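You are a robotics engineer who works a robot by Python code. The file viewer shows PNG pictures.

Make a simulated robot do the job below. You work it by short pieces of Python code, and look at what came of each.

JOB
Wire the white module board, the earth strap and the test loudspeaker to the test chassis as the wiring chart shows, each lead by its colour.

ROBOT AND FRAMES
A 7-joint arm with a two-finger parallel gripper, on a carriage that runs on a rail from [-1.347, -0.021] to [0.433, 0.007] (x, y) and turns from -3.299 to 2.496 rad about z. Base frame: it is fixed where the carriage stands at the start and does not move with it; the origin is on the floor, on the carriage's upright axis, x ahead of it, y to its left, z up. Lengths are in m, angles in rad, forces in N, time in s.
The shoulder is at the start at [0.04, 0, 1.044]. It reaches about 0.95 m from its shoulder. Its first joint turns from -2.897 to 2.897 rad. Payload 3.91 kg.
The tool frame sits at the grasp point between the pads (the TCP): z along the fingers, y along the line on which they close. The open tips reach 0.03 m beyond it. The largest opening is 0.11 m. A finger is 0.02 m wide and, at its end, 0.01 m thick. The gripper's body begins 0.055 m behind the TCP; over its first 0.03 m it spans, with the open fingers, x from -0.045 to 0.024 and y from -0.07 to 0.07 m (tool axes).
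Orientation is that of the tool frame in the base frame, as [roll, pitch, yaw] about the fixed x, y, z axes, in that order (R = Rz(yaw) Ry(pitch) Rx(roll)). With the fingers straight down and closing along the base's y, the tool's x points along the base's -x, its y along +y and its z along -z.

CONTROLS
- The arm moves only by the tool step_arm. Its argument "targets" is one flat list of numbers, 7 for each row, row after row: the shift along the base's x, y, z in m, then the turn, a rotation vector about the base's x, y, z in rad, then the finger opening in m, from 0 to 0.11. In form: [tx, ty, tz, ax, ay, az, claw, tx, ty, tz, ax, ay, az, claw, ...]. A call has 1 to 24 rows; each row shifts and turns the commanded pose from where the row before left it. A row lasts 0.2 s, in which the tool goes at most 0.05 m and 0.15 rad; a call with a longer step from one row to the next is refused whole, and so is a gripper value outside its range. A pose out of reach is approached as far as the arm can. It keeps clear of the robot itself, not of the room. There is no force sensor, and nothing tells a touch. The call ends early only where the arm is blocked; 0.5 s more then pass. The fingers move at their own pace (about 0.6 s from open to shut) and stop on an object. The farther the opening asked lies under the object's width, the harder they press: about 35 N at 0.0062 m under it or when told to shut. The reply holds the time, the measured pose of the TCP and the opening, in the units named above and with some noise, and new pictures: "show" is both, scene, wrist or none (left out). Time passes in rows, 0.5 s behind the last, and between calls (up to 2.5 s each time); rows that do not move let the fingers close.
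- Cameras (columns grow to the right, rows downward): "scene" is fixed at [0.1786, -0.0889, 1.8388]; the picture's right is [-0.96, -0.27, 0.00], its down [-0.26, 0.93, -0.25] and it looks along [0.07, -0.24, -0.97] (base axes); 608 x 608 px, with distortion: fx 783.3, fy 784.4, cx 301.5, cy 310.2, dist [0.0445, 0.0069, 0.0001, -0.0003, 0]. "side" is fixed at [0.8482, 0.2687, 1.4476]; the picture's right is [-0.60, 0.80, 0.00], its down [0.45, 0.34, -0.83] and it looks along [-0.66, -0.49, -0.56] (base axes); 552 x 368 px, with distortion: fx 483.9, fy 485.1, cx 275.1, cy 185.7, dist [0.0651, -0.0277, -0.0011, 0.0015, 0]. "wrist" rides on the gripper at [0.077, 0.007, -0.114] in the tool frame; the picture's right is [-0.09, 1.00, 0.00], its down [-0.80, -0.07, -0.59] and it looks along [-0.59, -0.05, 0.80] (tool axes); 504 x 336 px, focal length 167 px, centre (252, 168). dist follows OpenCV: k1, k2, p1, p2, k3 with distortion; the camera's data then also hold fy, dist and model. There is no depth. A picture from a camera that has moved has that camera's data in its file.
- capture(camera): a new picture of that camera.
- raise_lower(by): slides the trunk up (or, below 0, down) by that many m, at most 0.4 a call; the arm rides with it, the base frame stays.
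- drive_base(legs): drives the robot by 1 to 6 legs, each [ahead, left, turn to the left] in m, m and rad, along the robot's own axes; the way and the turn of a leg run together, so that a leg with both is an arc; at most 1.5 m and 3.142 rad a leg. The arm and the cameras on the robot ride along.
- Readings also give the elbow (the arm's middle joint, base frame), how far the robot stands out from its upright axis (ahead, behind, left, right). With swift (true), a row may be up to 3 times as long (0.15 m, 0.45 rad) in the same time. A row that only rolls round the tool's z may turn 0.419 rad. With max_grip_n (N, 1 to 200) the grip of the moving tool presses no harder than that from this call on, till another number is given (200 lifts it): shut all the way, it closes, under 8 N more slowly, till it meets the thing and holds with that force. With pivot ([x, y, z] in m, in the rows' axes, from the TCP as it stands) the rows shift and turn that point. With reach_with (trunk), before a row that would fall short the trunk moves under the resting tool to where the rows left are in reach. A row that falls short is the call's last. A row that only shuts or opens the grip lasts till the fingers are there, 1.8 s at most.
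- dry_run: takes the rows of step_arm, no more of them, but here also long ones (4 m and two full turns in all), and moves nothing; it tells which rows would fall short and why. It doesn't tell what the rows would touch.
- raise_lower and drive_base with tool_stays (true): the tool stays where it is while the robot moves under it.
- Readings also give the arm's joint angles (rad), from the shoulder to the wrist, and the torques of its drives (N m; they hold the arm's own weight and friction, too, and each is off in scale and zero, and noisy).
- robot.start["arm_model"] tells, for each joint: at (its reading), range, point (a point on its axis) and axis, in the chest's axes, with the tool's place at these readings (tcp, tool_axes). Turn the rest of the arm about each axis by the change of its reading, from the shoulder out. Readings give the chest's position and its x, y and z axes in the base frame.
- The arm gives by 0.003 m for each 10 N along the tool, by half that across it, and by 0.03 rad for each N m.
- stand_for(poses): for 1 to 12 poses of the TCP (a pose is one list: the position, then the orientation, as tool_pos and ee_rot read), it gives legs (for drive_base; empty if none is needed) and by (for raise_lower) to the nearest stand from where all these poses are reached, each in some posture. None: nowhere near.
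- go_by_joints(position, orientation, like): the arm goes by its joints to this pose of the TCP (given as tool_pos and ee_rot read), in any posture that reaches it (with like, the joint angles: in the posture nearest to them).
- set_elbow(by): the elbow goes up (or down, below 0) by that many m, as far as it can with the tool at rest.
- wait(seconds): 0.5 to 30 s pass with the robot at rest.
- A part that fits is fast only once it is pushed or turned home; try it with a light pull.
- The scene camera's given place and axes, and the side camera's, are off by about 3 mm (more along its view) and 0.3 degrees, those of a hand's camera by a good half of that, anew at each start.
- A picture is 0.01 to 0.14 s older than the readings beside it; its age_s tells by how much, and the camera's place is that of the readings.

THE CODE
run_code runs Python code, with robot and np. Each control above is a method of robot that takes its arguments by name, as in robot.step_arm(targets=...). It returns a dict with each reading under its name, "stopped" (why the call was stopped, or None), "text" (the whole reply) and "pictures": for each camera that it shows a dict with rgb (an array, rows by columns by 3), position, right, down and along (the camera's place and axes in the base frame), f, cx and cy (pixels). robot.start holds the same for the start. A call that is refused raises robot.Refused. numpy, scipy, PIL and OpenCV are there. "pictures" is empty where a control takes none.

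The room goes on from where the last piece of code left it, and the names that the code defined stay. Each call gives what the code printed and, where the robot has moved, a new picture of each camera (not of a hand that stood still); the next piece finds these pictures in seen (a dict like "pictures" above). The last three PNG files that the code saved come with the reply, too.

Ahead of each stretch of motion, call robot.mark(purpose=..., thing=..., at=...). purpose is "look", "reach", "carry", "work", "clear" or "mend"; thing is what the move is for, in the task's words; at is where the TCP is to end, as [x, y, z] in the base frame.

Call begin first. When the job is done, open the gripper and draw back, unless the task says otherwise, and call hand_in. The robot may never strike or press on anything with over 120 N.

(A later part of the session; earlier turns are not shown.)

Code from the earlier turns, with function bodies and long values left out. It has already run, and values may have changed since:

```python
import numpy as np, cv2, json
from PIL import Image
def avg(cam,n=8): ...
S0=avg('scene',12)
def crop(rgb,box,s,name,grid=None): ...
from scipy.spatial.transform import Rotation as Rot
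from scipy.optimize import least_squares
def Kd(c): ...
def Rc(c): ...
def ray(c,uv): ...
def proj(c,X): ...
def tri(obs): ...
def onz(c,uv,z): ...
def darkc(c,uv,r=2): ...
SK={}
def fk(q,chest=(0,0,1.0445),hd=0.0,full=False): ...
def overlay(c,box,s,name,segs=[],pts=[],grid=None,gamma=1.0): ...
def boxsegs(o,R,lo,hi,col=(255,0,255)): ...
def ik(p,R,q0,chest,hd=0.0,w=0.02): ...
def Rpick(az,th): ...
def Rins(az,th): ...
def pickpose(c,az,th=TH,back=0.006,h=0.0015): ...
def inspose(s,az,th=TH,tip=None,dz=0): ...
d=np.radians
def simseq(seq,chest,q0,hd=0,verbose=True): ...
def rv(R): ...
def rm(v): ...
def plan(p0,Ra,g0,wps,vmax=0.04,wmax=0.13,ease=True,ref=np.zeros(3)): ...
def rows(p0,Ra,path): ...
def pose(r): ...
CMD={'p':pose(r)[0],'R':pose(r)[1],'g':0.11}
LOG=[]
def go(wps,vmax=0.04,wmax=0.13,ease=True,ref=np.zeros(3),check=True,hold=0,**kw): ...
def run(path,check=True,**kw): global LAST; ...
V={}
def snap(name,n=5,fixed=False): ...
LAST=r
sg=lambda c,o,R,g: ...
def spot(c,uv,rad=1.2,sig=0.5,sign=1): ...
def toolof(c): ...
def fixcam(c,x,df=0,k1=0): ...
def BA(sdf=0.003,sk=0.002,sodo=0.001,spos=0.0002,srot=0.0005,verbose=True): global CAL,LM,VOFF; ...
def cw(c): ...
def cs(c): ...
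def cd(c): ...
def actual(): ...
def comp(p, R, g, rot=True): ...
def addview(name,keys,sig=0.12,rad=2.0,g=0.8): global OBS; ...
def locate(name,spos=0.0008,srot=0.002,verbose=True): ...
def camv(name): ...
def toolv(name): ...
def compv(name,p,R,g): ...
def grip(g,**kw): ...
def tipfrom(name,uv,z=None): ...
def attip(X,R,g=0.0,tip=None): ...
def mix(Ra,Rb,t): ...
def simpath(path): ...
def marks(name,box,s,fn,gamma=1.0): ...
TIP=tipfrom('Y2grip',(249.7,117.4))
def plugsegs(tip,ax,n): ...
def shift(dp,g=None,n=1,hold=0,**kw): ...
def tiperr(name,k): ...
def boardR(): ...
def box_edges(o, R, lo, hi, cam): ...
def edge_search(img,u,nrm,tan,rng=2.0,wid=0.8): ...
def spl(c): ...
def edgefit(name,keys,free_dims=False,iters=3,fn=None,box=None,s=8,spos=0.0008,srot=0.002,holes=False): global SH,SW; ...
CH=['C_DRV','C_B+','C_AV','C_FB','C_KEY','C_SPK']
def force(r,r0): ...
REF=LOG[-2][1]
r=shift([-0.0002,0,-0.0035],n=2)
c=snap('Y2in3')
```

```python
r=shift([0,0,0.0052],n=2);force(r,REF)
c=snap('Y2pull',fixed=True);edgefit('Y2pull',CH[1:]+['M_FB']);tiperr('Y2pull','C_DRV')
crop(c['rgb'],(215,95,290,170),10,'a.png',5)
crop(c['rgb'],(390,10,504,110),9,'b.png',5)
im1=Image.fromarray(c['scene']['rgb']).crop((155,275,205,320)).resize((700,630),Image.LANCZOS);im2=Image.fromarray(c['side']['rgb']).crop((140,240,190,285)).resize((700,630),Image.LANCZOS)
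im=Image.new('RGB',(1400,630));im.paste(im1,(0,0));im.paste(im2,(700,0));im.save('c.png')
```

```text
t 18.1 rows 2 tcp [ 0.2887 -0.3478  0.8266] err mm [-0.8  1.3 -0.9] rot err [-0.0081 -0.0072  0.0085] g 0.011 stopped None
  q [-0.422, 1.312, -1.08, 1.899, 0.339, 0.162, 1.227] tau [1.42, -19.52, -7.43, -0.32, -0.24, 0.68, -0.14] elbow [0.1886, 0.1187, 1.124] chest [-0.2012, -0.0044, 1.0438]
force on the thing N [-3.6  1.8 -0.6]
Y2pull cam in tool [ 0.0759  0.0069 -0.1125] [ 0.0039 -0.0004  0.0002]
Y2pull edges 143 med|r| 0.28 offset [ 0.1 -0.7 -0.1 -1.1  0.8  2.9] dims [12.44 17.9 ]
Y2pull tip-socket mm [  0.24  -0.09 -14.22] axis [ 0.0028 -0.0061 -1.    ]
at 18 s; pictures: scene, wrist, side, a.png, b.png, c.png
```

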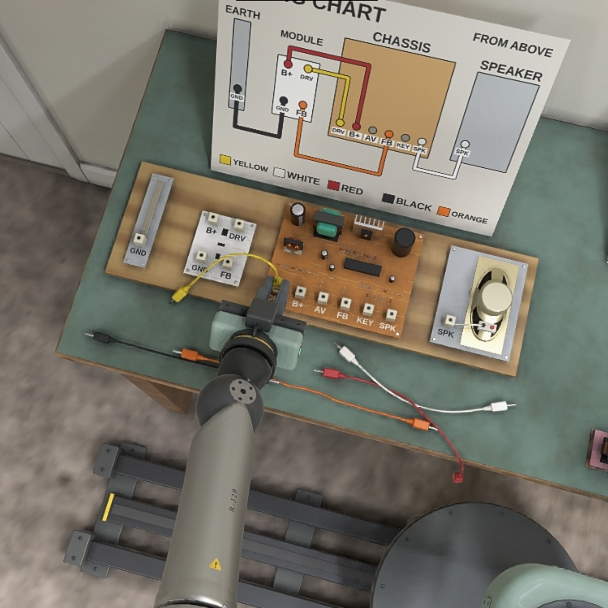

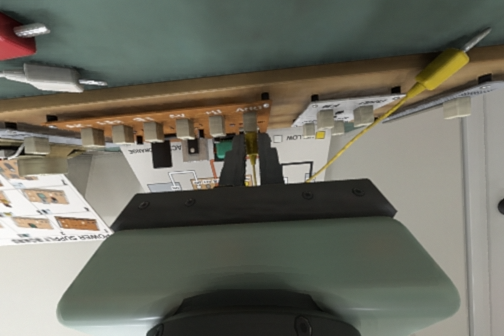

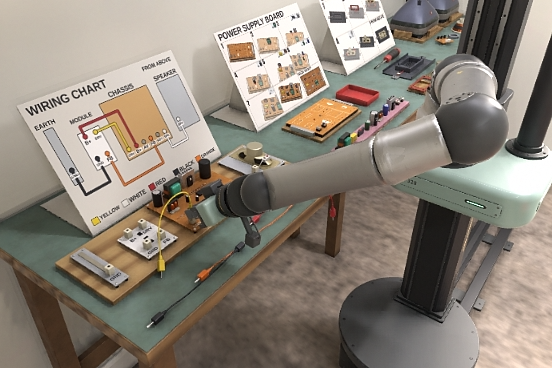

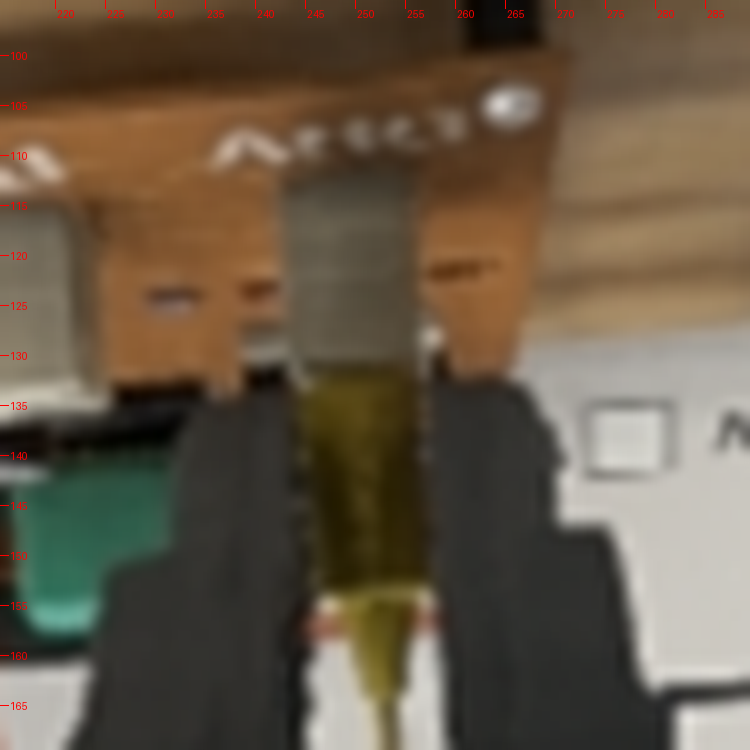

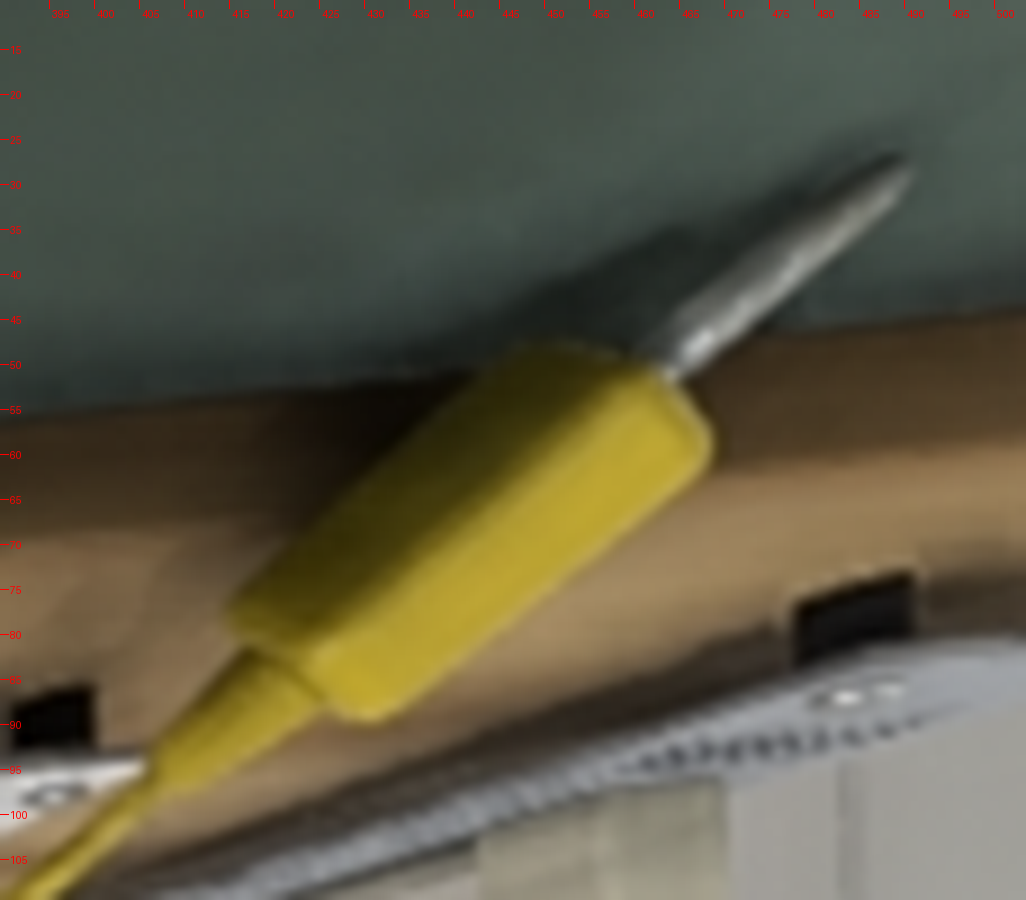

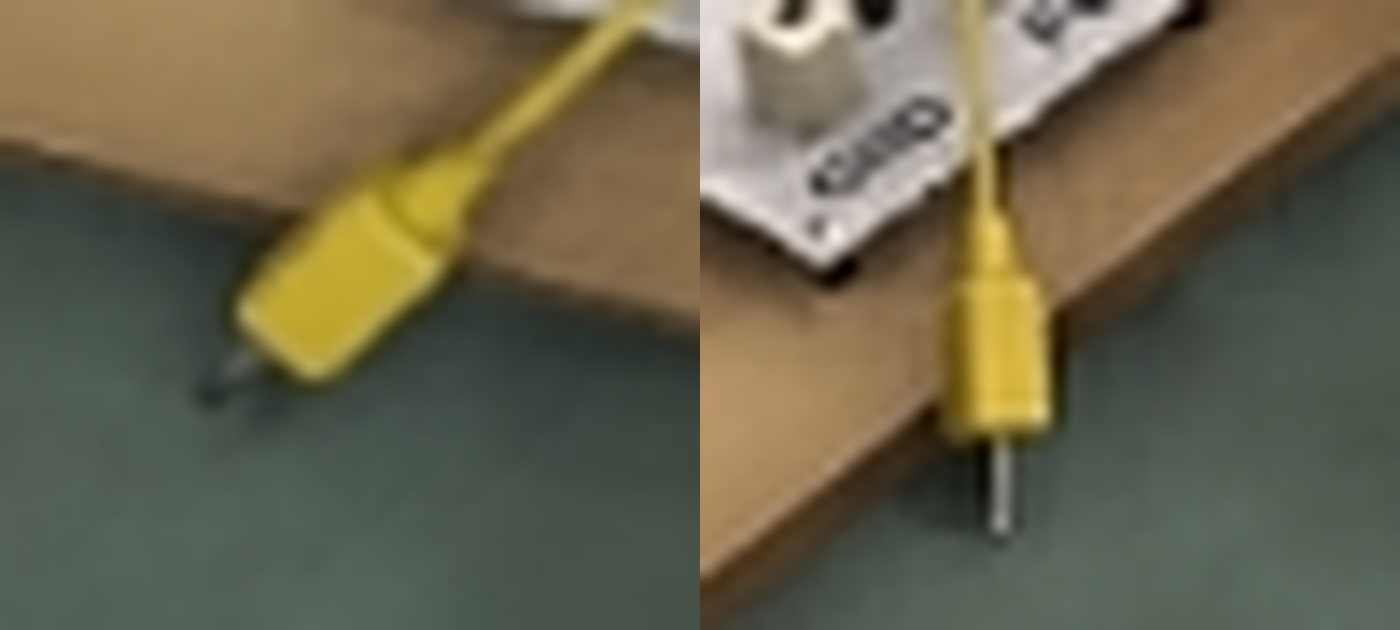

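```python
r=shift([0,0,0.001],n=1);force(r,REF)
c=snap('Y2pull2',fixed=True);edgefit('Y2pull2',CH[1:]+['M_FB']);tiperr('Y2pull2','C_DRV')
PL=0.014;BL=0.022;BW=0.0116;BT=0.010
# plug frame: origin at pin tip, x along the plug towards the tip
def plug_segs(o,R,cam):
    return [(o+R@A,o+R@B) for A,B,_,_ in box_edges(o,R,(-PL-BL,-BW/2,-BW/2),(-PL,BW/2,BW/2),cam['position'])]+[(o,o-R[:,0]*PL,(0,255,255)),(o-R[:,0]*(PL+BL),o-R[:,0]*(PL+BL+BT),(0,255,255))]
def plugR(az,pitch,roll): return Rot.from_euler('xyz',[roll,pitch,az]).as_matrix()
def plug_pts(obs,x0,prior=None):
    # obs: (cam, local point, uv, sigma)
    def f(x):
        R=plugR(*x[3:]);r=[(proj(c,x[:3]+R@np.array(l))-np.array(u))/s for c,l,u,s in obs];r.append((x[3:]-np.array(x0[3:]))/0.5)
        if prior: r.append(prior(x))
        return np.concatenate(r)
    s=least_squares(f,x0,x_scale=[.001]*3+[.05]*3);print('pts fit',s.x[:3].round(4),np.degrees(s.x[3:]).round(1),'res',s.fun.round(1));return s.x
def plug_edges(cams,x0,prior=None,iters=4,rng0=2.0,mask=None,verbose=True):
    x=np.array(x0,float)
    for it in range(iters):
        R=plugR(*x[3:]);M=[]
        for ci,c in enumerate(cams):
            img=spl(c);H,W=img.shape[:2];E=[(A,B,sil) for A,B,sil,ax in box_edges(x[:3],R,(-PL-BL,-BW/2,-BW/2),(-PL,BW/2,BW/2),c['position'])]
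            for A,B,sil in E:
                ua,ub=proj(c,x[:3]+R@A),proj(c,x[:3]+R@B);Lp=np.linalg.norm(ub-ua)
                if Lp<5: continue
                tan=(ub-ua)/Lp;nrm=np.array([-tan[1],tan[0]]);m=min(0.3,max(0.12,2/Lp))
                for t in np.linspace(m,1-m,max(2,min(8,int(Lp/2)))):
                    Xl=A+(B-A)*t
                    if abs(A[0]-B[0])<1e-6 and 0.33<t<0.67: continue
                    u=proj(c,x[:3]+R@Xl)
                    if not(4<u[0]<W-4 and 4<u[1]<H-4) or (mask and mask(ci,u)): continue
                    e=edge_search(img,u,nrm,tan,rng0 if it==0 else 1.3)
                    if e: M.append((ci,Xl,u+e[0]*nrm,nrm,min(1,e[1]/30)*(1 if sil else 0.3)))
        def f(x):
            R=plugR(*x[3:]);r=[]
            for ci,c in enumerate(cams):
                mm=[m for m in M if m[0]==ci]
                if mm: r.append(((proj(c,x[:3]+np.array([m[1] for m in mm])@R.T).reshape(-1,2)-np.array([m[2] for m in mm]))*np.array([m[3] for m in mm])).sum(1)*np.array([m[4] for m in mm])/0.4)
            r.append((x-x0)/np.array([.003]*3+[.15,.15,.4]))
            if prior: r.append(prior(x))
            return np.concatenate(r)
        s=least_squares(f,x,x_scale=[.001]*3+[.05]*3,loss='cauchy',f_scale=1.5);x=s.x
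    sd_=np.sqrt(np.diag(np.linalg.inv(s.jac.T@s.jac)))
    if verbose: print('edge fit tip',x[:3].round(4),'az,pitch,roll',np.degrees(x[3:]).round(1),'n',len(M),'sd',(sd_[:3]*1e3).round(1),np.degrees(sd_[3:]).round(1))
    return x
def showplug(cams,x,fn='a.png',size=520,extra=[]):
    R=plugR(*x[3:]);ims=[]
    for c in cams:
        U=proj(c,np.array([x[:3],x[:3]-R[:,0]*0.046]));m=U.mean(0);h=int(max(18,np.abs(U-m).max()+10));s=max(2,size//(2*h))
        box=(int(m[0])-h,int(m[1])-h,int(m[0])+h,int(m[1])+h);overlay(c,box,s,'/tmp/t.png',plug_segs(x[:3],R,c)+extra,grid=10);ims.append(Image.open('/tmp/t.png').copy())
    im=Image.new('RGB',(sum(i.width for i in ims),max(i.height for i in ims)));X=0
    for i in ims: im.paste(i,(X,0));X+=i.width
    im.save(fn)
def cams3(name): return [camv(name),cs(V[name]['scene']),cd(V[name]['side'])]
C3=cams3('Y2pull');tipl=(0,0,0);bootl=(-PL-BL-BT,0,0)
ob=[(C3[0],tipl,(490.5,27),1),(C3[0],bootl,(407,95.5),1),(C3[1],tipl,(169.7,303),.7),(C3[1],bootl,(189.2,286.3),.7),(C3[2],tipl,(161,278),.7),(C3[2],bootl,(160.3,254.5),.7)]
x=plug_pts(ob,[0.43,-0.31,0.762,0.7,0.6,0.0])
x=plug_edges(C3,x,rng0=3);showplug(C3,x);xY1=x
```

```text
t 18.6 rows 1 tcp [ 0.2888 -0.3481  0.8269] err mm [-0.7  1.  -1.6] rot err [ 0.0009 -0.0044  0.0054] g 0.011 stopped None
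  q [-0.417, 1.304, -1.075, 1.897, 0.337, 0.164, 1.22] tau [1.85, -20.93, -10.08, -1.43, -0.37, 0.37, -0.1] elbow [0.1932, 0.1189, 1.1273] chest [-0.2011, -0.0044, 1.0438]
force on the thing N [-3.1  1.2  4.1]
Y2pull2 cam in tool [ 0.0767  0.006  -0.1128] [ 0.0016 -0.0017 -0.0009]
Y2pull2 edges 137 med|r| 0.17 offset [ 0.6 -0.4  0.5 -0.4  0.8  0.8] dims [12.42 17.63]
Y2pull2 tip-socket mm [  0.27  -0.06 -14.06] axis [ 0.0024  0.0008 -1.    ]
pts fit [ 0.4344 -0.3176  0.7597] [43.4 37.3  0. ] res [-0.3 -0.5 -0.4  0.8 -1.3  0.5  0.2 -0.1 -0.1  0.1  0.3  0.4  0.1  0.1  0. ]
edge fit tip [ 0.4339 -0.3183  0.7599] az,pitch,roll [ 39.2  39.3 -12.1] n 63 sd [0.5 0.6 0.3] [1.8 0.9 2.1]
at 19 s; pictures: scene, wrist, side, t.png, a.png
```

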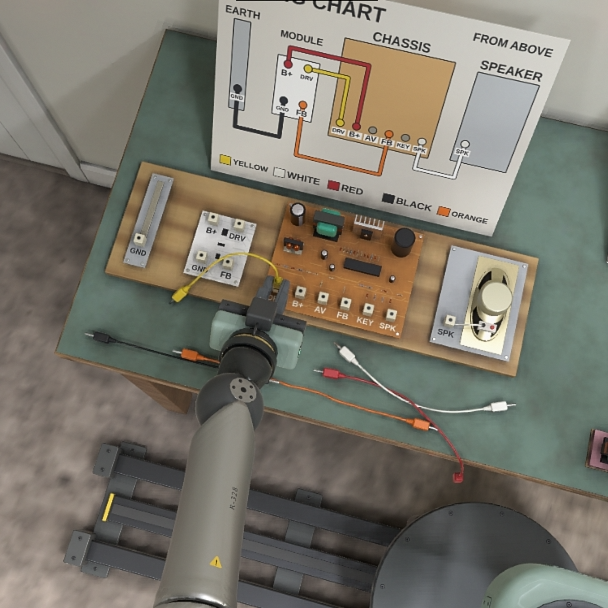

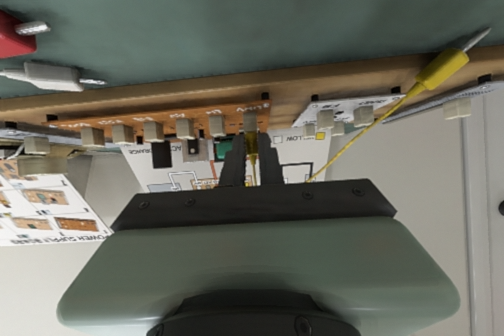

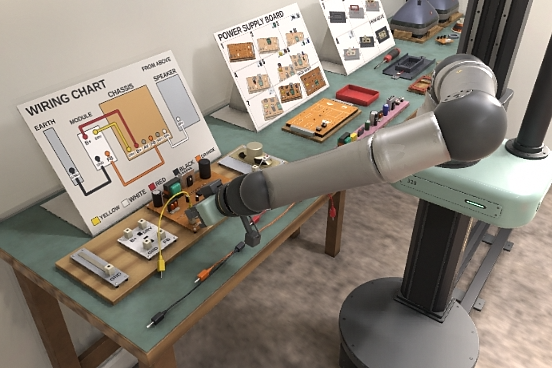

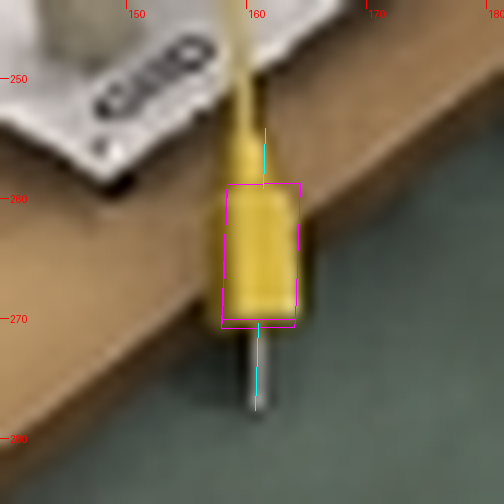

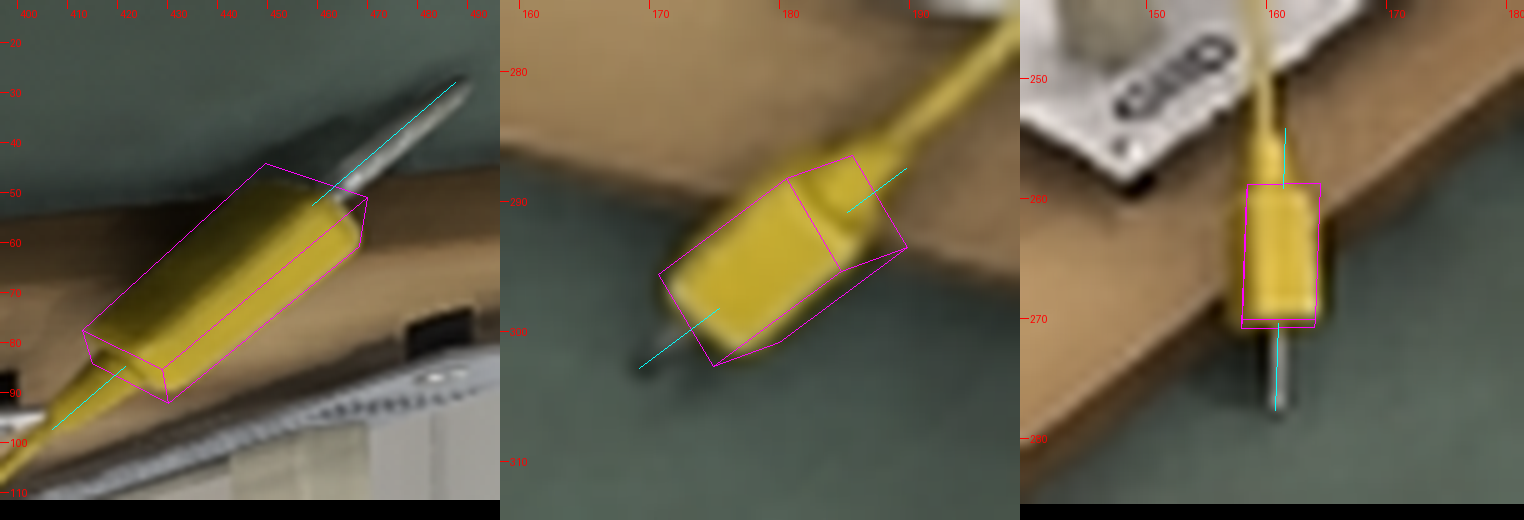

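```python
import os
RR=0.0013;BW=0.012
def plug_model_edges(x,c):
    R=plugR(*x[3:]);out=[];ctr=np.array([-PL-BL/2,0,0])
    lo=np.array([-PL-BL+RR,-BW/2+RR,-BW/2+RR]);hi=np.array([-PL-RR,BW/2-RR,BW/2-RR]);e=R.T@(c['position']-x[:3])
    for A,B,sil,ax in box_edges(x[:3],R,lo,hi,c['position']):
        m=(A+B)/2;o=np.sign(m-ctr);o[ax]=0;t=np.eye(3)[ax]
        if sil:
            n=np.cross(t,e-m);n/=np.linalg.norm(n);n*=np.sign(n@o)
        else: n=o/np.sqrt(2)
        out.append((A+RR*n,B+RR*n,sil,ax))
    return out
def plug_segs(o,R,cam):
    x=np.r_[o,Rot.from_matrix(R).as_euler('xyz')[::-1]]
    return [(o+R@A,o+R@B) for A,B,_,_ in plug_model_edges(x,cam)]+[(o,o-R[:,0]*PL,(0,255,255)),(o-R[:,0]*(PL+BL),o-R[:,0]*(PL+BL+BT),(0,255,255))]
def plug_edges(cams,x0,ob=[],prior=None,iters=4,rng0=2.0,mask=None,verbose=True):
    x=np.array(x0,float);x0=x.copy()
    for it in range(iters):
        R=plugR(*x[3:]);M=[]
        for ci,c in enumerate(cams):
            img=spl(c);H,W=img.shape[:2]
            for A,B,sil,ax in plug_model_edges(x,c):
                ua,ub=proj(c,x[:3]+R@A),proj(c,x[:3]+R@B);Lp=np.linalg.norm(ub-ua)
                if Lp<4: continue
                tan=(ub-ua)/Lp;nrm=np.array([-tan[1],tan[0]]);m=0.1
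                if ax and (A[0]<-PL-BL/2): continue
                for t in np.linspace(m,1-m,max(2,min(10,int(Lp/1.5)))):
                    Xl=A+(B-A)*t
                    if ax and 0.3<t<0.7: continue
                    u=proj(c,x[:3]+R@Xl)
                    if not(4<u[0]<W-4 and 4<u[1]<H-4) or (mask and mask(ci,u)): continue
                    e=edge_search(img,u,nrm,tan,rng0 if it==0 else 1.3)
                    if e: M.append((ci,Xl,u+e[0]*nrm,nrm,min(1,e[1]/30)*(1 if sil else 0.5)))
        def f(x):
            R=plugR(*x[3:]);r=[]
            for ci,c in enumerate(cams):
                mm=[m for m in M if m[0]==ci]
                if mm: r.append(((proj(c,x[:3]+np.array([m[1] for m in mm])@R.T).reshape(-1,2)-np.array([m[2] for m in mm]))*np.array([m[3] for m in mm])).sum(1)*np.array([m[4] for m in mm])/0.5)
            r+=[(proj(c,x[:3]+R@np.array(l))-np.array(u))/s*1.5 for c,l,u,s in ob]
            r.append((x-x0)/np.array([.003]*3+[.15,.15,.4]))
            if prior: r.append(prior(x))
            return np.concatenate(r)
        s=least_squares(f,x,x_scale=[.001]*3+[.05]*3,loss='soft_l1',f_scale=1.5);x=s.x
    sd_=np.sqrt(np.diag(np.linalg.inv(s.jac.T@s.jac)));score=sum(m[4] for m in M)-s.cost
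    if verbose: print('edge fit tip',x[:3].round(4),'az,pitch,roll',np.degrees(x[3:]).round(1),'n',len(M),'score',round(score,1),'sd',(sd_[:3]*1e3).round(1),np.degrees(sd_[3:]).round(1))
    return x,score
def showplug(cams,x,fn='a.png',size=520,extra=[]):
    R=plugR(*x[3:]);ims=[]
    for c in cams:
        U=proj(c,np.array([x[:3],x[:3]-R[:,0]*0.046]));m=U.mean(0);h=int(max(18,np.abs(U-m).max()+10));s=max(2,size//(2*h))
        box=(int(m[0])-h,int(m[1])-h,int(m[0])+h,int(m[1])+h);overlay(c,box,s,'/tmp/t.bmp',plug_segs(x[:3],R,c)+extra,grid=10);ims.append(Image.open('/tmp/t.bmp').copy())
    im=Image.new('RGB',(sum(i.width for i in ims),max(i.height for i in ims)));X=0
    for i in ims: im.paste(i,(X,0));X+=i.width
    im.save(fn)
def plug_multi(cams,ob,x0,rolls=(-45,-30,-15,0,15,30),**kw):
    x=plug_pts(ob,x0) if ob else np.array(x0);res=[plug_edges(cams,np.r_[x[:5],d(ro)],ob,**kw) for ro in rolls];return max(res,key=lambda a:a[1])[0]
xY1=plug_multi(C3,ob,[0.43,-0.31,0.762,0.7,0.6,0.0]);showplug(C3,xY1)
```

```text
pts fit [ 0.4344 -0.3176  0.7597] [43.4 37.3  0. ] res [-0.3 -0.5 -0.4  0.8 -1.3  0.5  0.2 -0.1 -0.1  0.1  0.3  0.4  0.1  0.1  0. ]
edge fit tip [ 0.4343 -0.318   0.7597] az,pitch,roll [ 43.9  37.2 -27.8] n 73 score 32.8 sd [0.3 0.4 0.3] [1.1 0.8 1.4]
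edge fit tip [ 0.4339 -0.3177  0.76  ] az,pitch,roll [ 45.2  37.1 -27. ] n 78 score 33.0 sd [0.3 0.4 0.3] [1.1 0.8 1.5]
edge fit tip [ 0.4337 -0.3176  0.7601] az,pitch,roll [ 45.3  37.4 -21.3] n 69 score 32.7 sd [0.3 0.4 0.3] [1.  0.8 1.7]
edge fit tip [ 0.4338 -0.3176  0.7601] az,pitch,roll [ 45.4  37.2 -23.1] n 67 score 31.3 sd [0.3 0.4 0.3] [1.  0.8 1.9]
edge fit tip [ 0.4339 -0.3177  0.7599] az,pitch,roll [45.1 37.1 62.7] n 79 score 32.3 sd [0.3 0.4 0.3] [1.  0.8 1.4]
edge fit tip [ 0.4337 -0.3176  0.7601] az,pitch,roll [45.3 37.4 68.6] n 71 score 32.1 sd [0.3 0.4 0.3] [1.  0.8 1.7]
at 19 s; pictures: a.png
```

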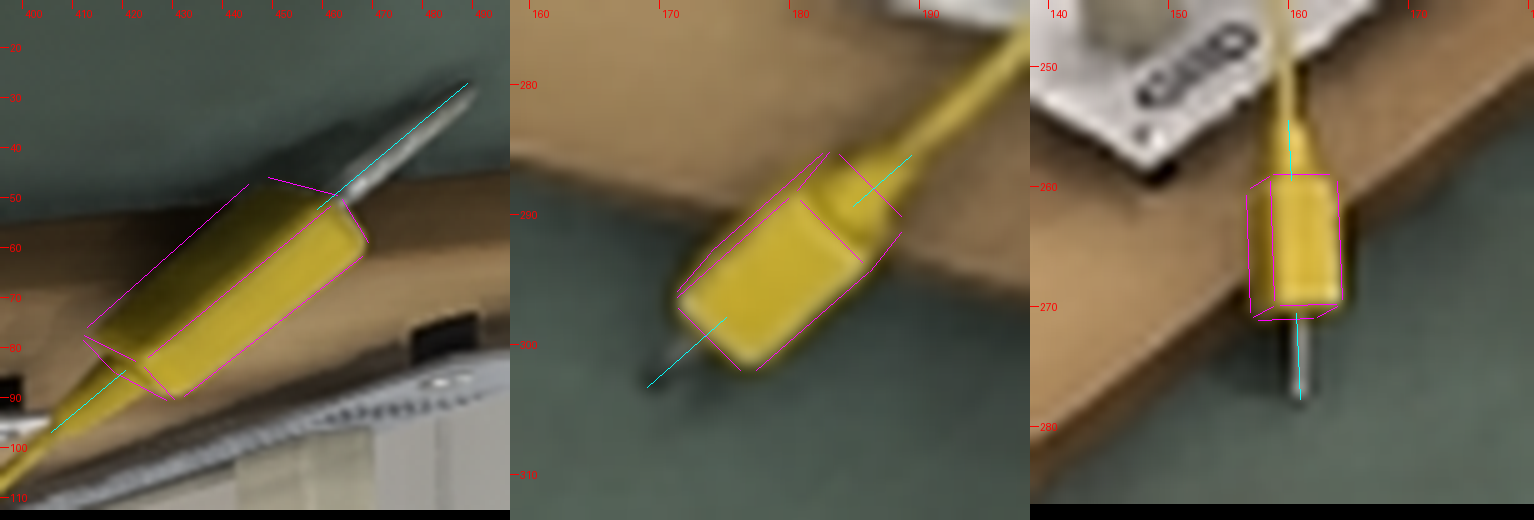

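```python
ZT=0.7592;ZS=LM['C_DRV'][2]
def sampbox(lo,hi,st=0.004):
    g=[np.linspace(lo[i],hi[i],max(2,int(np.ceil((hi[i]-lo[i])/st))+1)) for i in range(3)];X=np.stack(np.meshgrid(*g,indexing='ij'),-1).reshape(-1,3)
    return X[(np.isclose(X,lo)|np.isclose(X,hi)).any(1)]
def sampcyl(r,z0,z1): return np.array([[r*np.cos(a),r*np.sin(a),z] for a in np.linspace(0,2*np.pi,24,endpoint=False) for z in np.arange(z0,z1+1e-6,0.01)])
HB={'body':sampbox((-0.024,-0.068,-0.108),(0.024,0.068,-0.055),0.008),'box':sampbox((-0.045,-0.02,-0.095),(-0.024,0.02,-0.055),0.006),'cam':sampbox((0.065,-0.018,-0.14),(0.097,0.032,-0.102),0.008),'wrist':sampcyl(0.045,-0.25,-0.11)}
def handpts(g):
    H=dict(HB)
    for nm,s_ in (('f+',1),('f-',-1)):
        A=np.vstack([sampbox((-0.01,g/2,0.005),(0.01,g/2+0.01,0.03),0.0025),sampbox((-0.01,g/2,-0.055),(0.01,g/2+0.015,0.005),0.005)]);H[nm]=A*np.array([1,s_,1])
    return H
Rb=boardR();ENV={}
def addbox(nm,o,R,lo,hi): ENV[nm]=(np.array(o,float),R,np.array(lo,float),np.array(hi,float))
cS=cs(S0);I3=np.eye(3)
def rect(nm,uvs,z,zlo,zhi=None):
    A=np.array([onz(cS,u,z) for u in uvs])@Rb;lo=A.min(0);hi=A.max(0);lo[2]=zlo;hi[2]=z if zhi is None else zhi;addbox(nm,(0,0,0),Rb,lo,hi);print(nm,(Rb@lo).round(3),(Rb@hi).round(3))
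rect('table',[(57,351),(167,30),(600,492)],ZT,0.70)
rect('wood',[(105.7,272.2),(142.5,162),(515,375),(538,259)],ZT+0.010,ZT)
ZP=ZS-0.0175
rect('mod',[(183.3,272.5),(202,210.3),(256.3,223.7),(238,286.3)],ZP,ZT);rect('chas',[(260.3,303),(400,337.5),(424,233)],ZP,ZT);rect('spk',[(429.5,341.5),(451.5,245),(528,263.5),(508,361)],ZP,ZT);rect('earth',[(123,262),(152.5,173.5),(173,178),(144.5,267)],ZP,ZT)
rect('parts',[(290,203),(415,232),(410,252),(288,222)],0.826,ZP,0.835);rect('magnet',[(481,293),(499,281),(512,300),(493,313)],0.822,ZP)
for k in SK: addbox(k,LM[k],Rb,(-0.0065,-0.0065,-0.018),(0.0065,0.0065,0))
Rch=Rb@rm([d(30),0,0]);addbox('chart',(0.227,-0.529,ZT),Rch,(-0.21,-0.1,0),(0.21,0,0.3))
def seated(k): addbox('plug@'+k,LM[k],Rb,(-0.0065,-0.0065,0),(0.0065,0.0065,0.032))
CABLES={}
def sdf(X,b):
    o,R,lo,hi=b;Y=(X-o)@R;q=np.maximum(lo-Y,Y-hi);return np.linalg.norm(np.maximum(q,0),axis=1)+np.minimum(q.max(1),0)
from scipy.spatial import cKDTree
def clear(poses,skip=(),n=6,lim=0.03,verbose=True):
    out={}
    for i,(p,R,g) in enumerate(poses):
        for hn,H in handpts(max(g,0.011)).items():
            X=p+H@R.T
            for en,b in ENV.items():
                if en in skip: continue
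                v=sdf(X,b).min()
                if v<out.get((hn,en),(lim,))[0]: out[(hn,en)]=(v,i)
            for en,Cb in CABLES.items():
                if en in skip: continue
                v=cKDTree(Cb).query(X)[0].min()-0.0015
                if v<out.get((hn,en),(lim,))[0]: out[(hn,en)]=(v,i)
    L=sorted(out.items(),key=lambda a:a[1][0])[:n]
    if verbose: print('  clear mm:',', '.join('%s/%s %.1f@%d'%(a[0],a[1],v[0]*1e3,v[1]) for a,v in L))
    return L
def grasp(x,th,c2=(-0.0162,0.0060),k=0):
    Rp=plugR(x[3],x[4],x[5]+k*np.pi/2);R=Rp@Rpick(0,th);X=x[:3]+Rp@np.array([c2[0],0,c2[1]]);p=X-R@np.array([0.01,0,0.03]);return p,R
def cable_between(a,ta,b,tb,L,n=40):
    # rough cable: Bezier of length L leaving a along ta and b along tb
    t=np.linspace(0,1,n)[:,None]
    def B(h): return (1-t)**3*a+3*(1-t)**2*t*(a+h*ta)+3*(1-t)*t*t*(b+h*tb)+t**3*b
    hs=np.linspace(0,0.3,301);Ls=np.array([np.linalg.norm(np.diff(B(h),axis=0),axis=1).sum() for h in hs]);return B(hs[np.abs(Ls-L).argmin()])
seated('C_DRV');Rp=plugR(*xY1[3:]);UP=np.array([0,0,1.])
CABLES['yellow']=cable_between(LM['C_DRV']+0.032*UP,UP,xY1[:3]-0.046*Rp[:,0],-Rp[:,0],0.19)
for th in (35,45,52):
    p,R=grasp(xY1,d(th));print(th,'tool z',R[:,2].round(2));clear([(p,R,0.026)]);tip=R.T@(xY1[:3]-p)
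    for az in (90,70,55): clear([attip(LM['M_DRV']-0.014*UP,Rins(d(az),d(th)),0.024,tip)],skip=('yellow','M_DRV'))
overlay(C3[2],(130,170,230,290),6,'a.png',pts=CABLES['yellow'][::3])
```

```text
table [-0.192 -0.744  0.7  ] [ 0.563 -0.211  0.759]
wood [-0.055 -0.518  0.759] [ 0.532 -0.335  0.769]
mod [ 0.345 -0.458  0.759] [ 0.424 -0.361  0.781]
chas [ 0.11  -0.508  0.759] [ 0.307 -0.347  0.781]
spk [-0.041 -0.503  0.759] [ 0.067 -0.357  0.781]
earth [ 0.48  -0.494  0.759] [ 0.51  -0.353  0.781]
parts [ 0.126 -0.489  0.781] [ 0.301 -0.457  0.835]
magnet [-0.021 -0.452  0.781] [ 0.02  -0.406  0.822]
35 tool z [ 0.28 -0.25 -0.93]
  clear mm: f-/wood 3.2@0, f-/table 6.5@0, f+/wood 10.3@0, f-/yellow 13.7@0, f+/yellow 13.7@0, f+/mod 14.6@0
  clear mm: body/plug@C_DRV 9.2@0, f+/M_B+ 10.0@0, f+/mod 19.7@0, f-/mod 19.7@0, f-/M_FB 28.6@0, f+/M_GND 28.7@0
  clear mm: f+/M_B+ 9.1@0, f+/mod 19.7@0, f-/mod 19.7@0, f-/M_FB 25.1@0
  clear mm: f+/M_B+ 9.5@0, f+/mod 19.7@0, f-/mod 19.7@0, f-/M_FB 22.2@0
45 tool z [ 0.36 -0.1  -0.93]
  clear mm: f-/wood 2.0@0, f-/table 4.9@0, f+/wood 8.0@0, f-/yellow 12.6@0, f+/yellow 12.6@0, box/yellow 14.0@0
  clear mm: f+/M_B+ 10.0@0, f+/mod 19.7@0, f-/mod 19.7@0, body/plug@C_DRV 20.6@0
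  clear mm: f+/M_B+ 9.4@0, f+/mod 19.7@0, f-/mod 19.7@0
  clear mm: f+/M_B+ 10.2@0, f+/mod 19.7@0, f-/mod 19.7@0, f-/M_FB 26.2@0
52 tool z [ 0.41  0.01 -0.91]
  clear mm: f-/wood 1.9@0, box/yellow 2.1@0, f-/table 2.7@0, f+/wood 5.7@0, f-/yellow 11.9@0, f+/yellow 11.9@0
  clear mm: f+/M_B+ 10.0@0, f+/mod 19.7@0, f-/mod 19.7@0, body/plug@C_DRV 28.7@0
  clear mm: f+/M_B+ 9.4@0, f+/mod 19.7@0, f-/mod 19.7@0
  clear mm: f+/M_B+ 10.4@0, f+/mod 19.7@0, f-/mod 19.7@0, f-/M_FB 29.1@0
at 19 s; pictures: a.png
```

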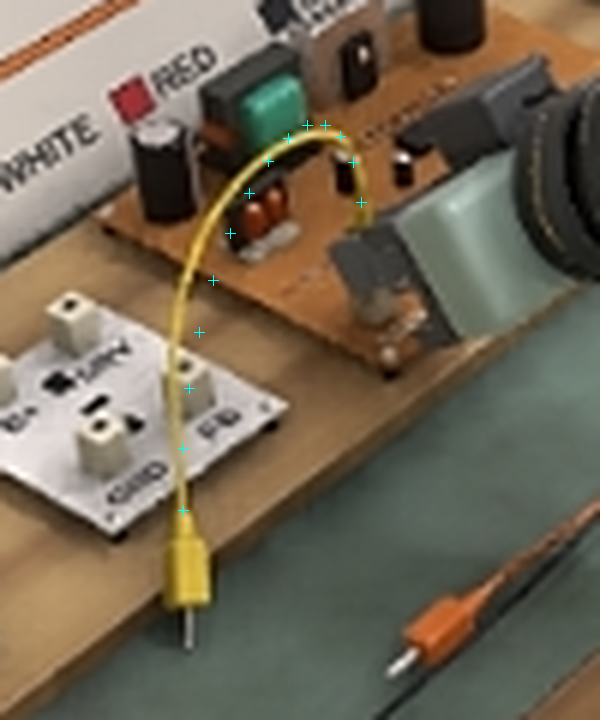

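```python
TH2=d(42);xg=xY1.copy();xg[5]=d(-25)
pg,Rg=grasp(xg,TH2,(-0.0162,0.007));clear([(pg,Rg,0.023)])
p0,Ra=CMD['p'].copy(),CMD['R'].copy()
w1=(p0-0.035*Ra[:,2]+[0,0,0.003],Ra,0.023);w3=(pg-0.04*Rg[:,2],Rg,0.025)
w2=((w1[0]+w3[0])/2+[0.005,0.025,0.02],mix(Ra,Rg,0.55),0.025)
path=plan(p0,Ra,0.022,[w1,w2,w3]);print(len(path));clear(path,skip=('C_DRV',));simpath(path)
print(robot.dry_run(targets=rows(p0,Ra,path))['text'])
```

```text
clear mm: f-/wood 2.8@0, f-/table 7.6@0, f+/wood 8.7@0, f+/yellow 11.9@0, f-/yellow 11.9@0, f+/mod 14.7@0
11
  clear mm: f-/plug@C_DRV 8.7@0, f+/plug@C_DRV 9.1@0, f-/yellow 15.8@0, f+/yellow 16.2@0, f-/C_B+ 27.1@0
sim end q [ 0.26  0.86 -0.4   1.58  0.74  0.49  0.98] max step 0.13 min|q6| 0.21 err 0.0
every row is in reach
at 19 s; pictures: scene, wrist, side
```

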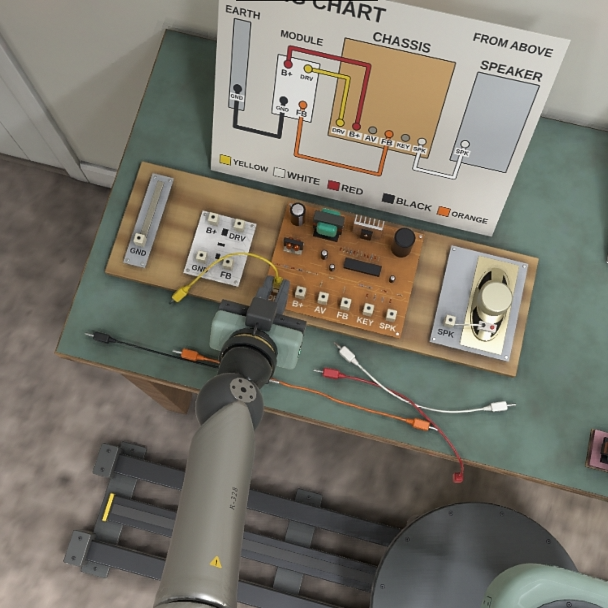

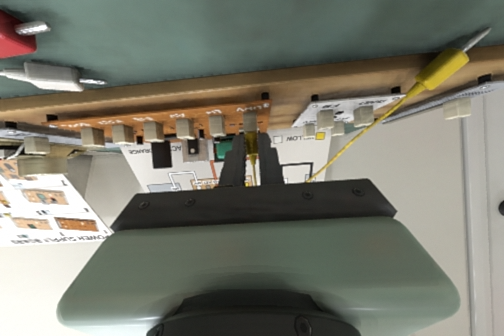

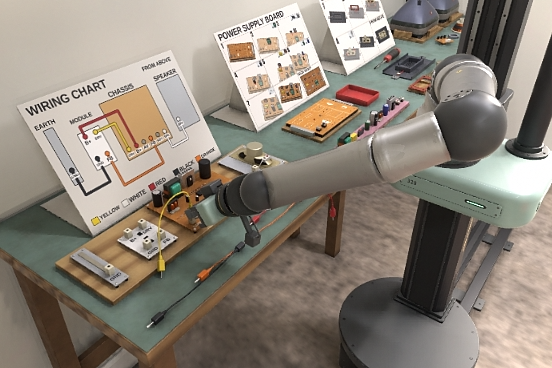

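```python
fl=lambda v:[float(a) for a in v]
robot.mark(purpose='clear',thing='yellow plug in chassis DRV',at=fl(w1[0]))
r=grip(0.022)
robot.mark(purpose='reach',thing='yellow lead, plug for module DRV',at=fl(pg))
r=run(path);c=snap('Y1pre',fixed=True)
overlay(cw(c),(100,60,400,200),5,'a.png',pts=[LM[k] for k in SK],grid=10)
C3=cams3('Y1pre');showplug(C3,xY1,'b.png')
```

```text
t 19.4 rows 1 tcp [ 0.2887 -0.3501  0.828 ] err mm [-0.8 -1.  -0.5] rot err [0.0009 0.0009 0.0009] g 0.0218 stopped None
  q [-0.415, 1.3, -1.077, 1.895, 0.333, 0.175, 1.216] tau [0.71, -19.84, -8.43, -2.47, -0.11, -0.05, 0.04] elbow [0.1903, 0.1194, 1.1308] chest [-0.2014, -0.0042, 1.044]
t 22.0 rows 11 tcp [ 0.396  -0.3219  0.8423] err mm [-2.7 -0.2  2. ] rot err [-0.004  -0.0028  0.0012] g 0.0248 stopped None
  q [0.26, 0.864, -0.4, 1.581, 0.747, 0.489, 0.97] tau [1.77, -24.6, -2.35, -7.34, 0.24, -0.19, -0.09] elbow [0.1332, -0.0946, 1.2664] chest [-0.2014, -0.0041, 1.044]
Y1pre cam in tool [ 0.0763  0.0091 -0.113 ] [0.0018 0.     0.0003]
at 22 s; pictures: scene, wrist, side, a.png, b.png
```

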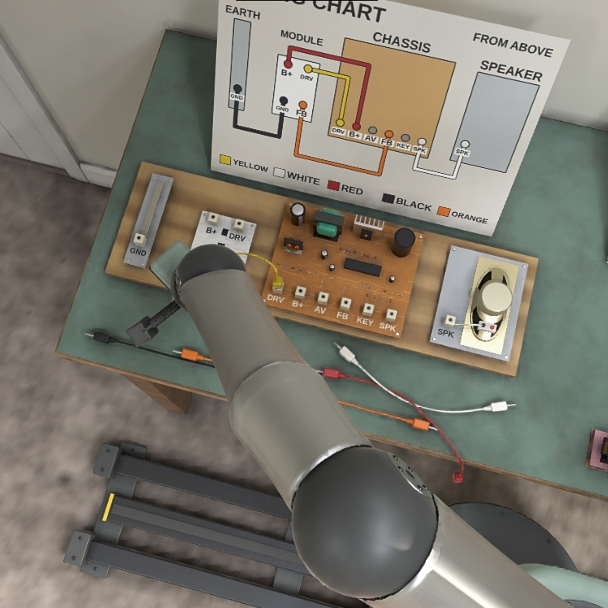

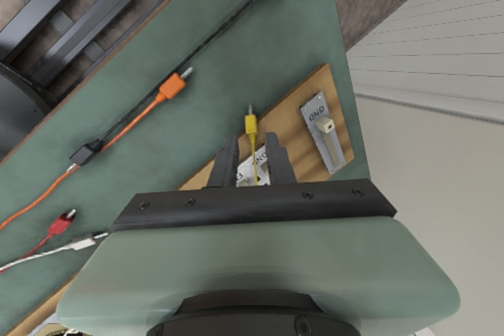

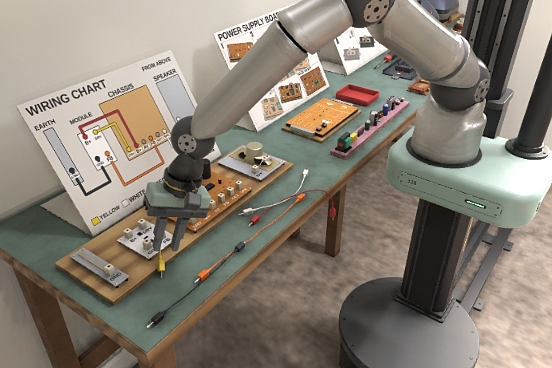

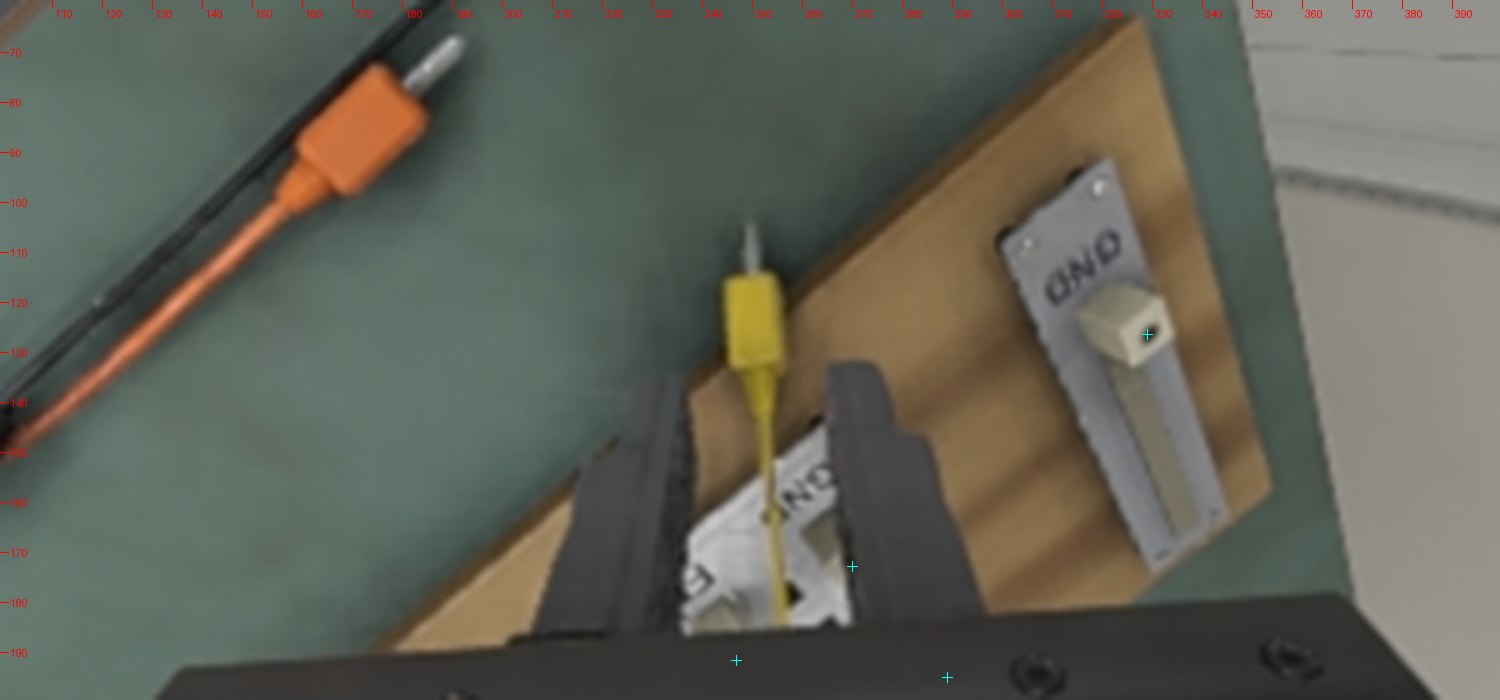

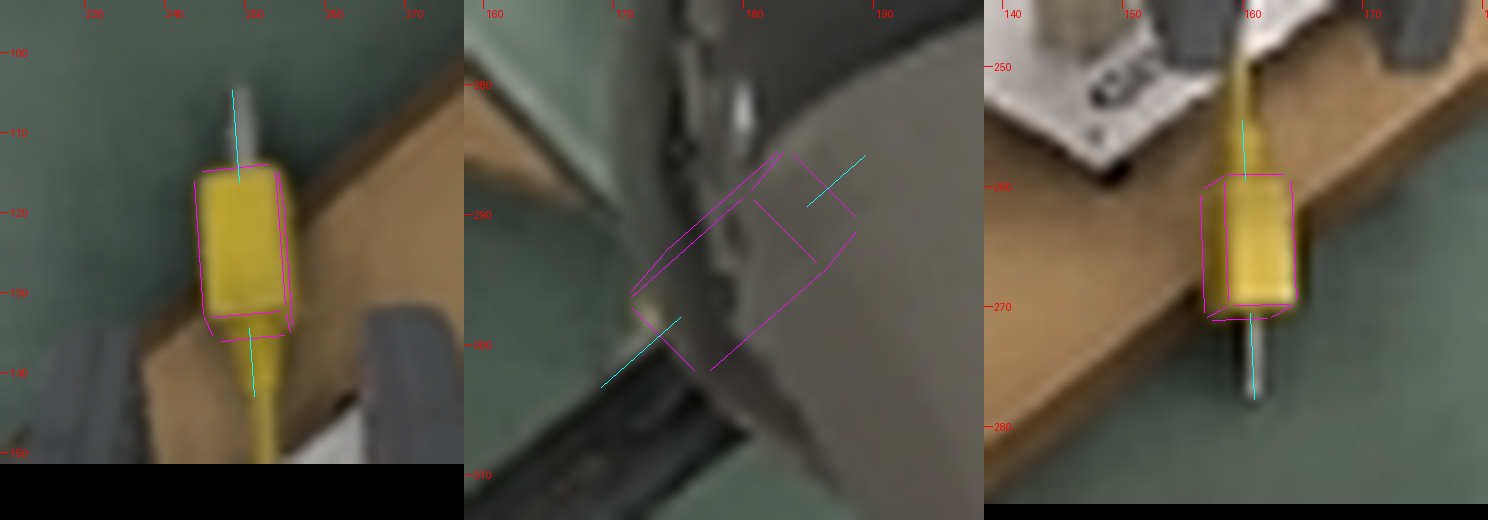

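```python
addview('Y1pre',['E_GND'],sig=0.3);edgefit('Y1pre',['E_GND'],holes=True)
Ca=cams3('Y2pull')+[camv('Y1pre')]
ob4=ob+[(Ca[3],tipl,(249.6,104),.6),(Ca[3],bootl,(252.5,143),.8)]
xY1,_=plug_edges(Ca,np.r_[xY1[:5],d(-25)],ob4);showplug(Ca,xY1,size=400)
pg,Rg=grasp(xY1,TH2,(-0.0162,0.007));clear([(pg,Rg,0.023)])
r=go([compv('Y1pre',pg,Rg,0.023)],vmax=0.015)
c=snap('Y1down',fixed=True);addview('Y1down',['E_GND'],sig=0.3);edgefit('Y1down',['E_GND'],holes=True);print((toolv('Y1down')[0]-pg)*1e3)
C3=cams3('Y1down');showplug([C3[0],C3[2]],xY1,'b.png',size=700)
```

```text
Y1pre E_GND [329.51 126.36] [ 0.52 -0.12]
Y1pre edges 19 med|r| 0.07 offset [-0.3  0.2 -0.   0.2  0.4 -0. ] dims [12.16 16.96]
edge fit tip [ 0.4341 -0.3177  0.7601] az,pitch,roll [ 45.4  36.6 -26.7] n 113 score 54.4 sd [0.2 0.3 0.3] [0.9 0.8 1.1]
  clear mm: f-/wood 2.2@0, f-/table 7.1@0, f+/wood 9.0@0, f-/yellow 11.7@0, f+/yellow 11.9@0, f+/mod 15.0@0
t 23.3 rows 4 tcp [ 0.4092 -0.3255  0.8002] err mm [-2.5 -0.4 -0.3] rot err [-0.0033 -0.0005 -0.    ] g 0.0238 stopped None
  q [0.305, 0.948, -0.33, 1.532, 0.787, 0.417, 0.916] tau [0.73, -25.95, -2.33, -6.82, 0.16, -0.24, -0.04] elbow [0.1501, -0.1126, 1.2369] chest [-0.2013, -0.0043, 1.0439]
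Y1down cam in tool [ 0.0778  0.0085 -0.1129] [ 0.0009 -0.0004  0.0005]
Y1down E_GND [345.64 146.52] [ 0.92 -0.72]
Y1down edges 23 med|r| 0.11 offset [-0.3  0.7  0.2  0.9  0.5 -0.2] dims [12.39 18.  ]
[ 0.19082718  0.71973758 -2.31842165]
at 23 s; pictures: scene, wrist, side, a.png, b.png
```

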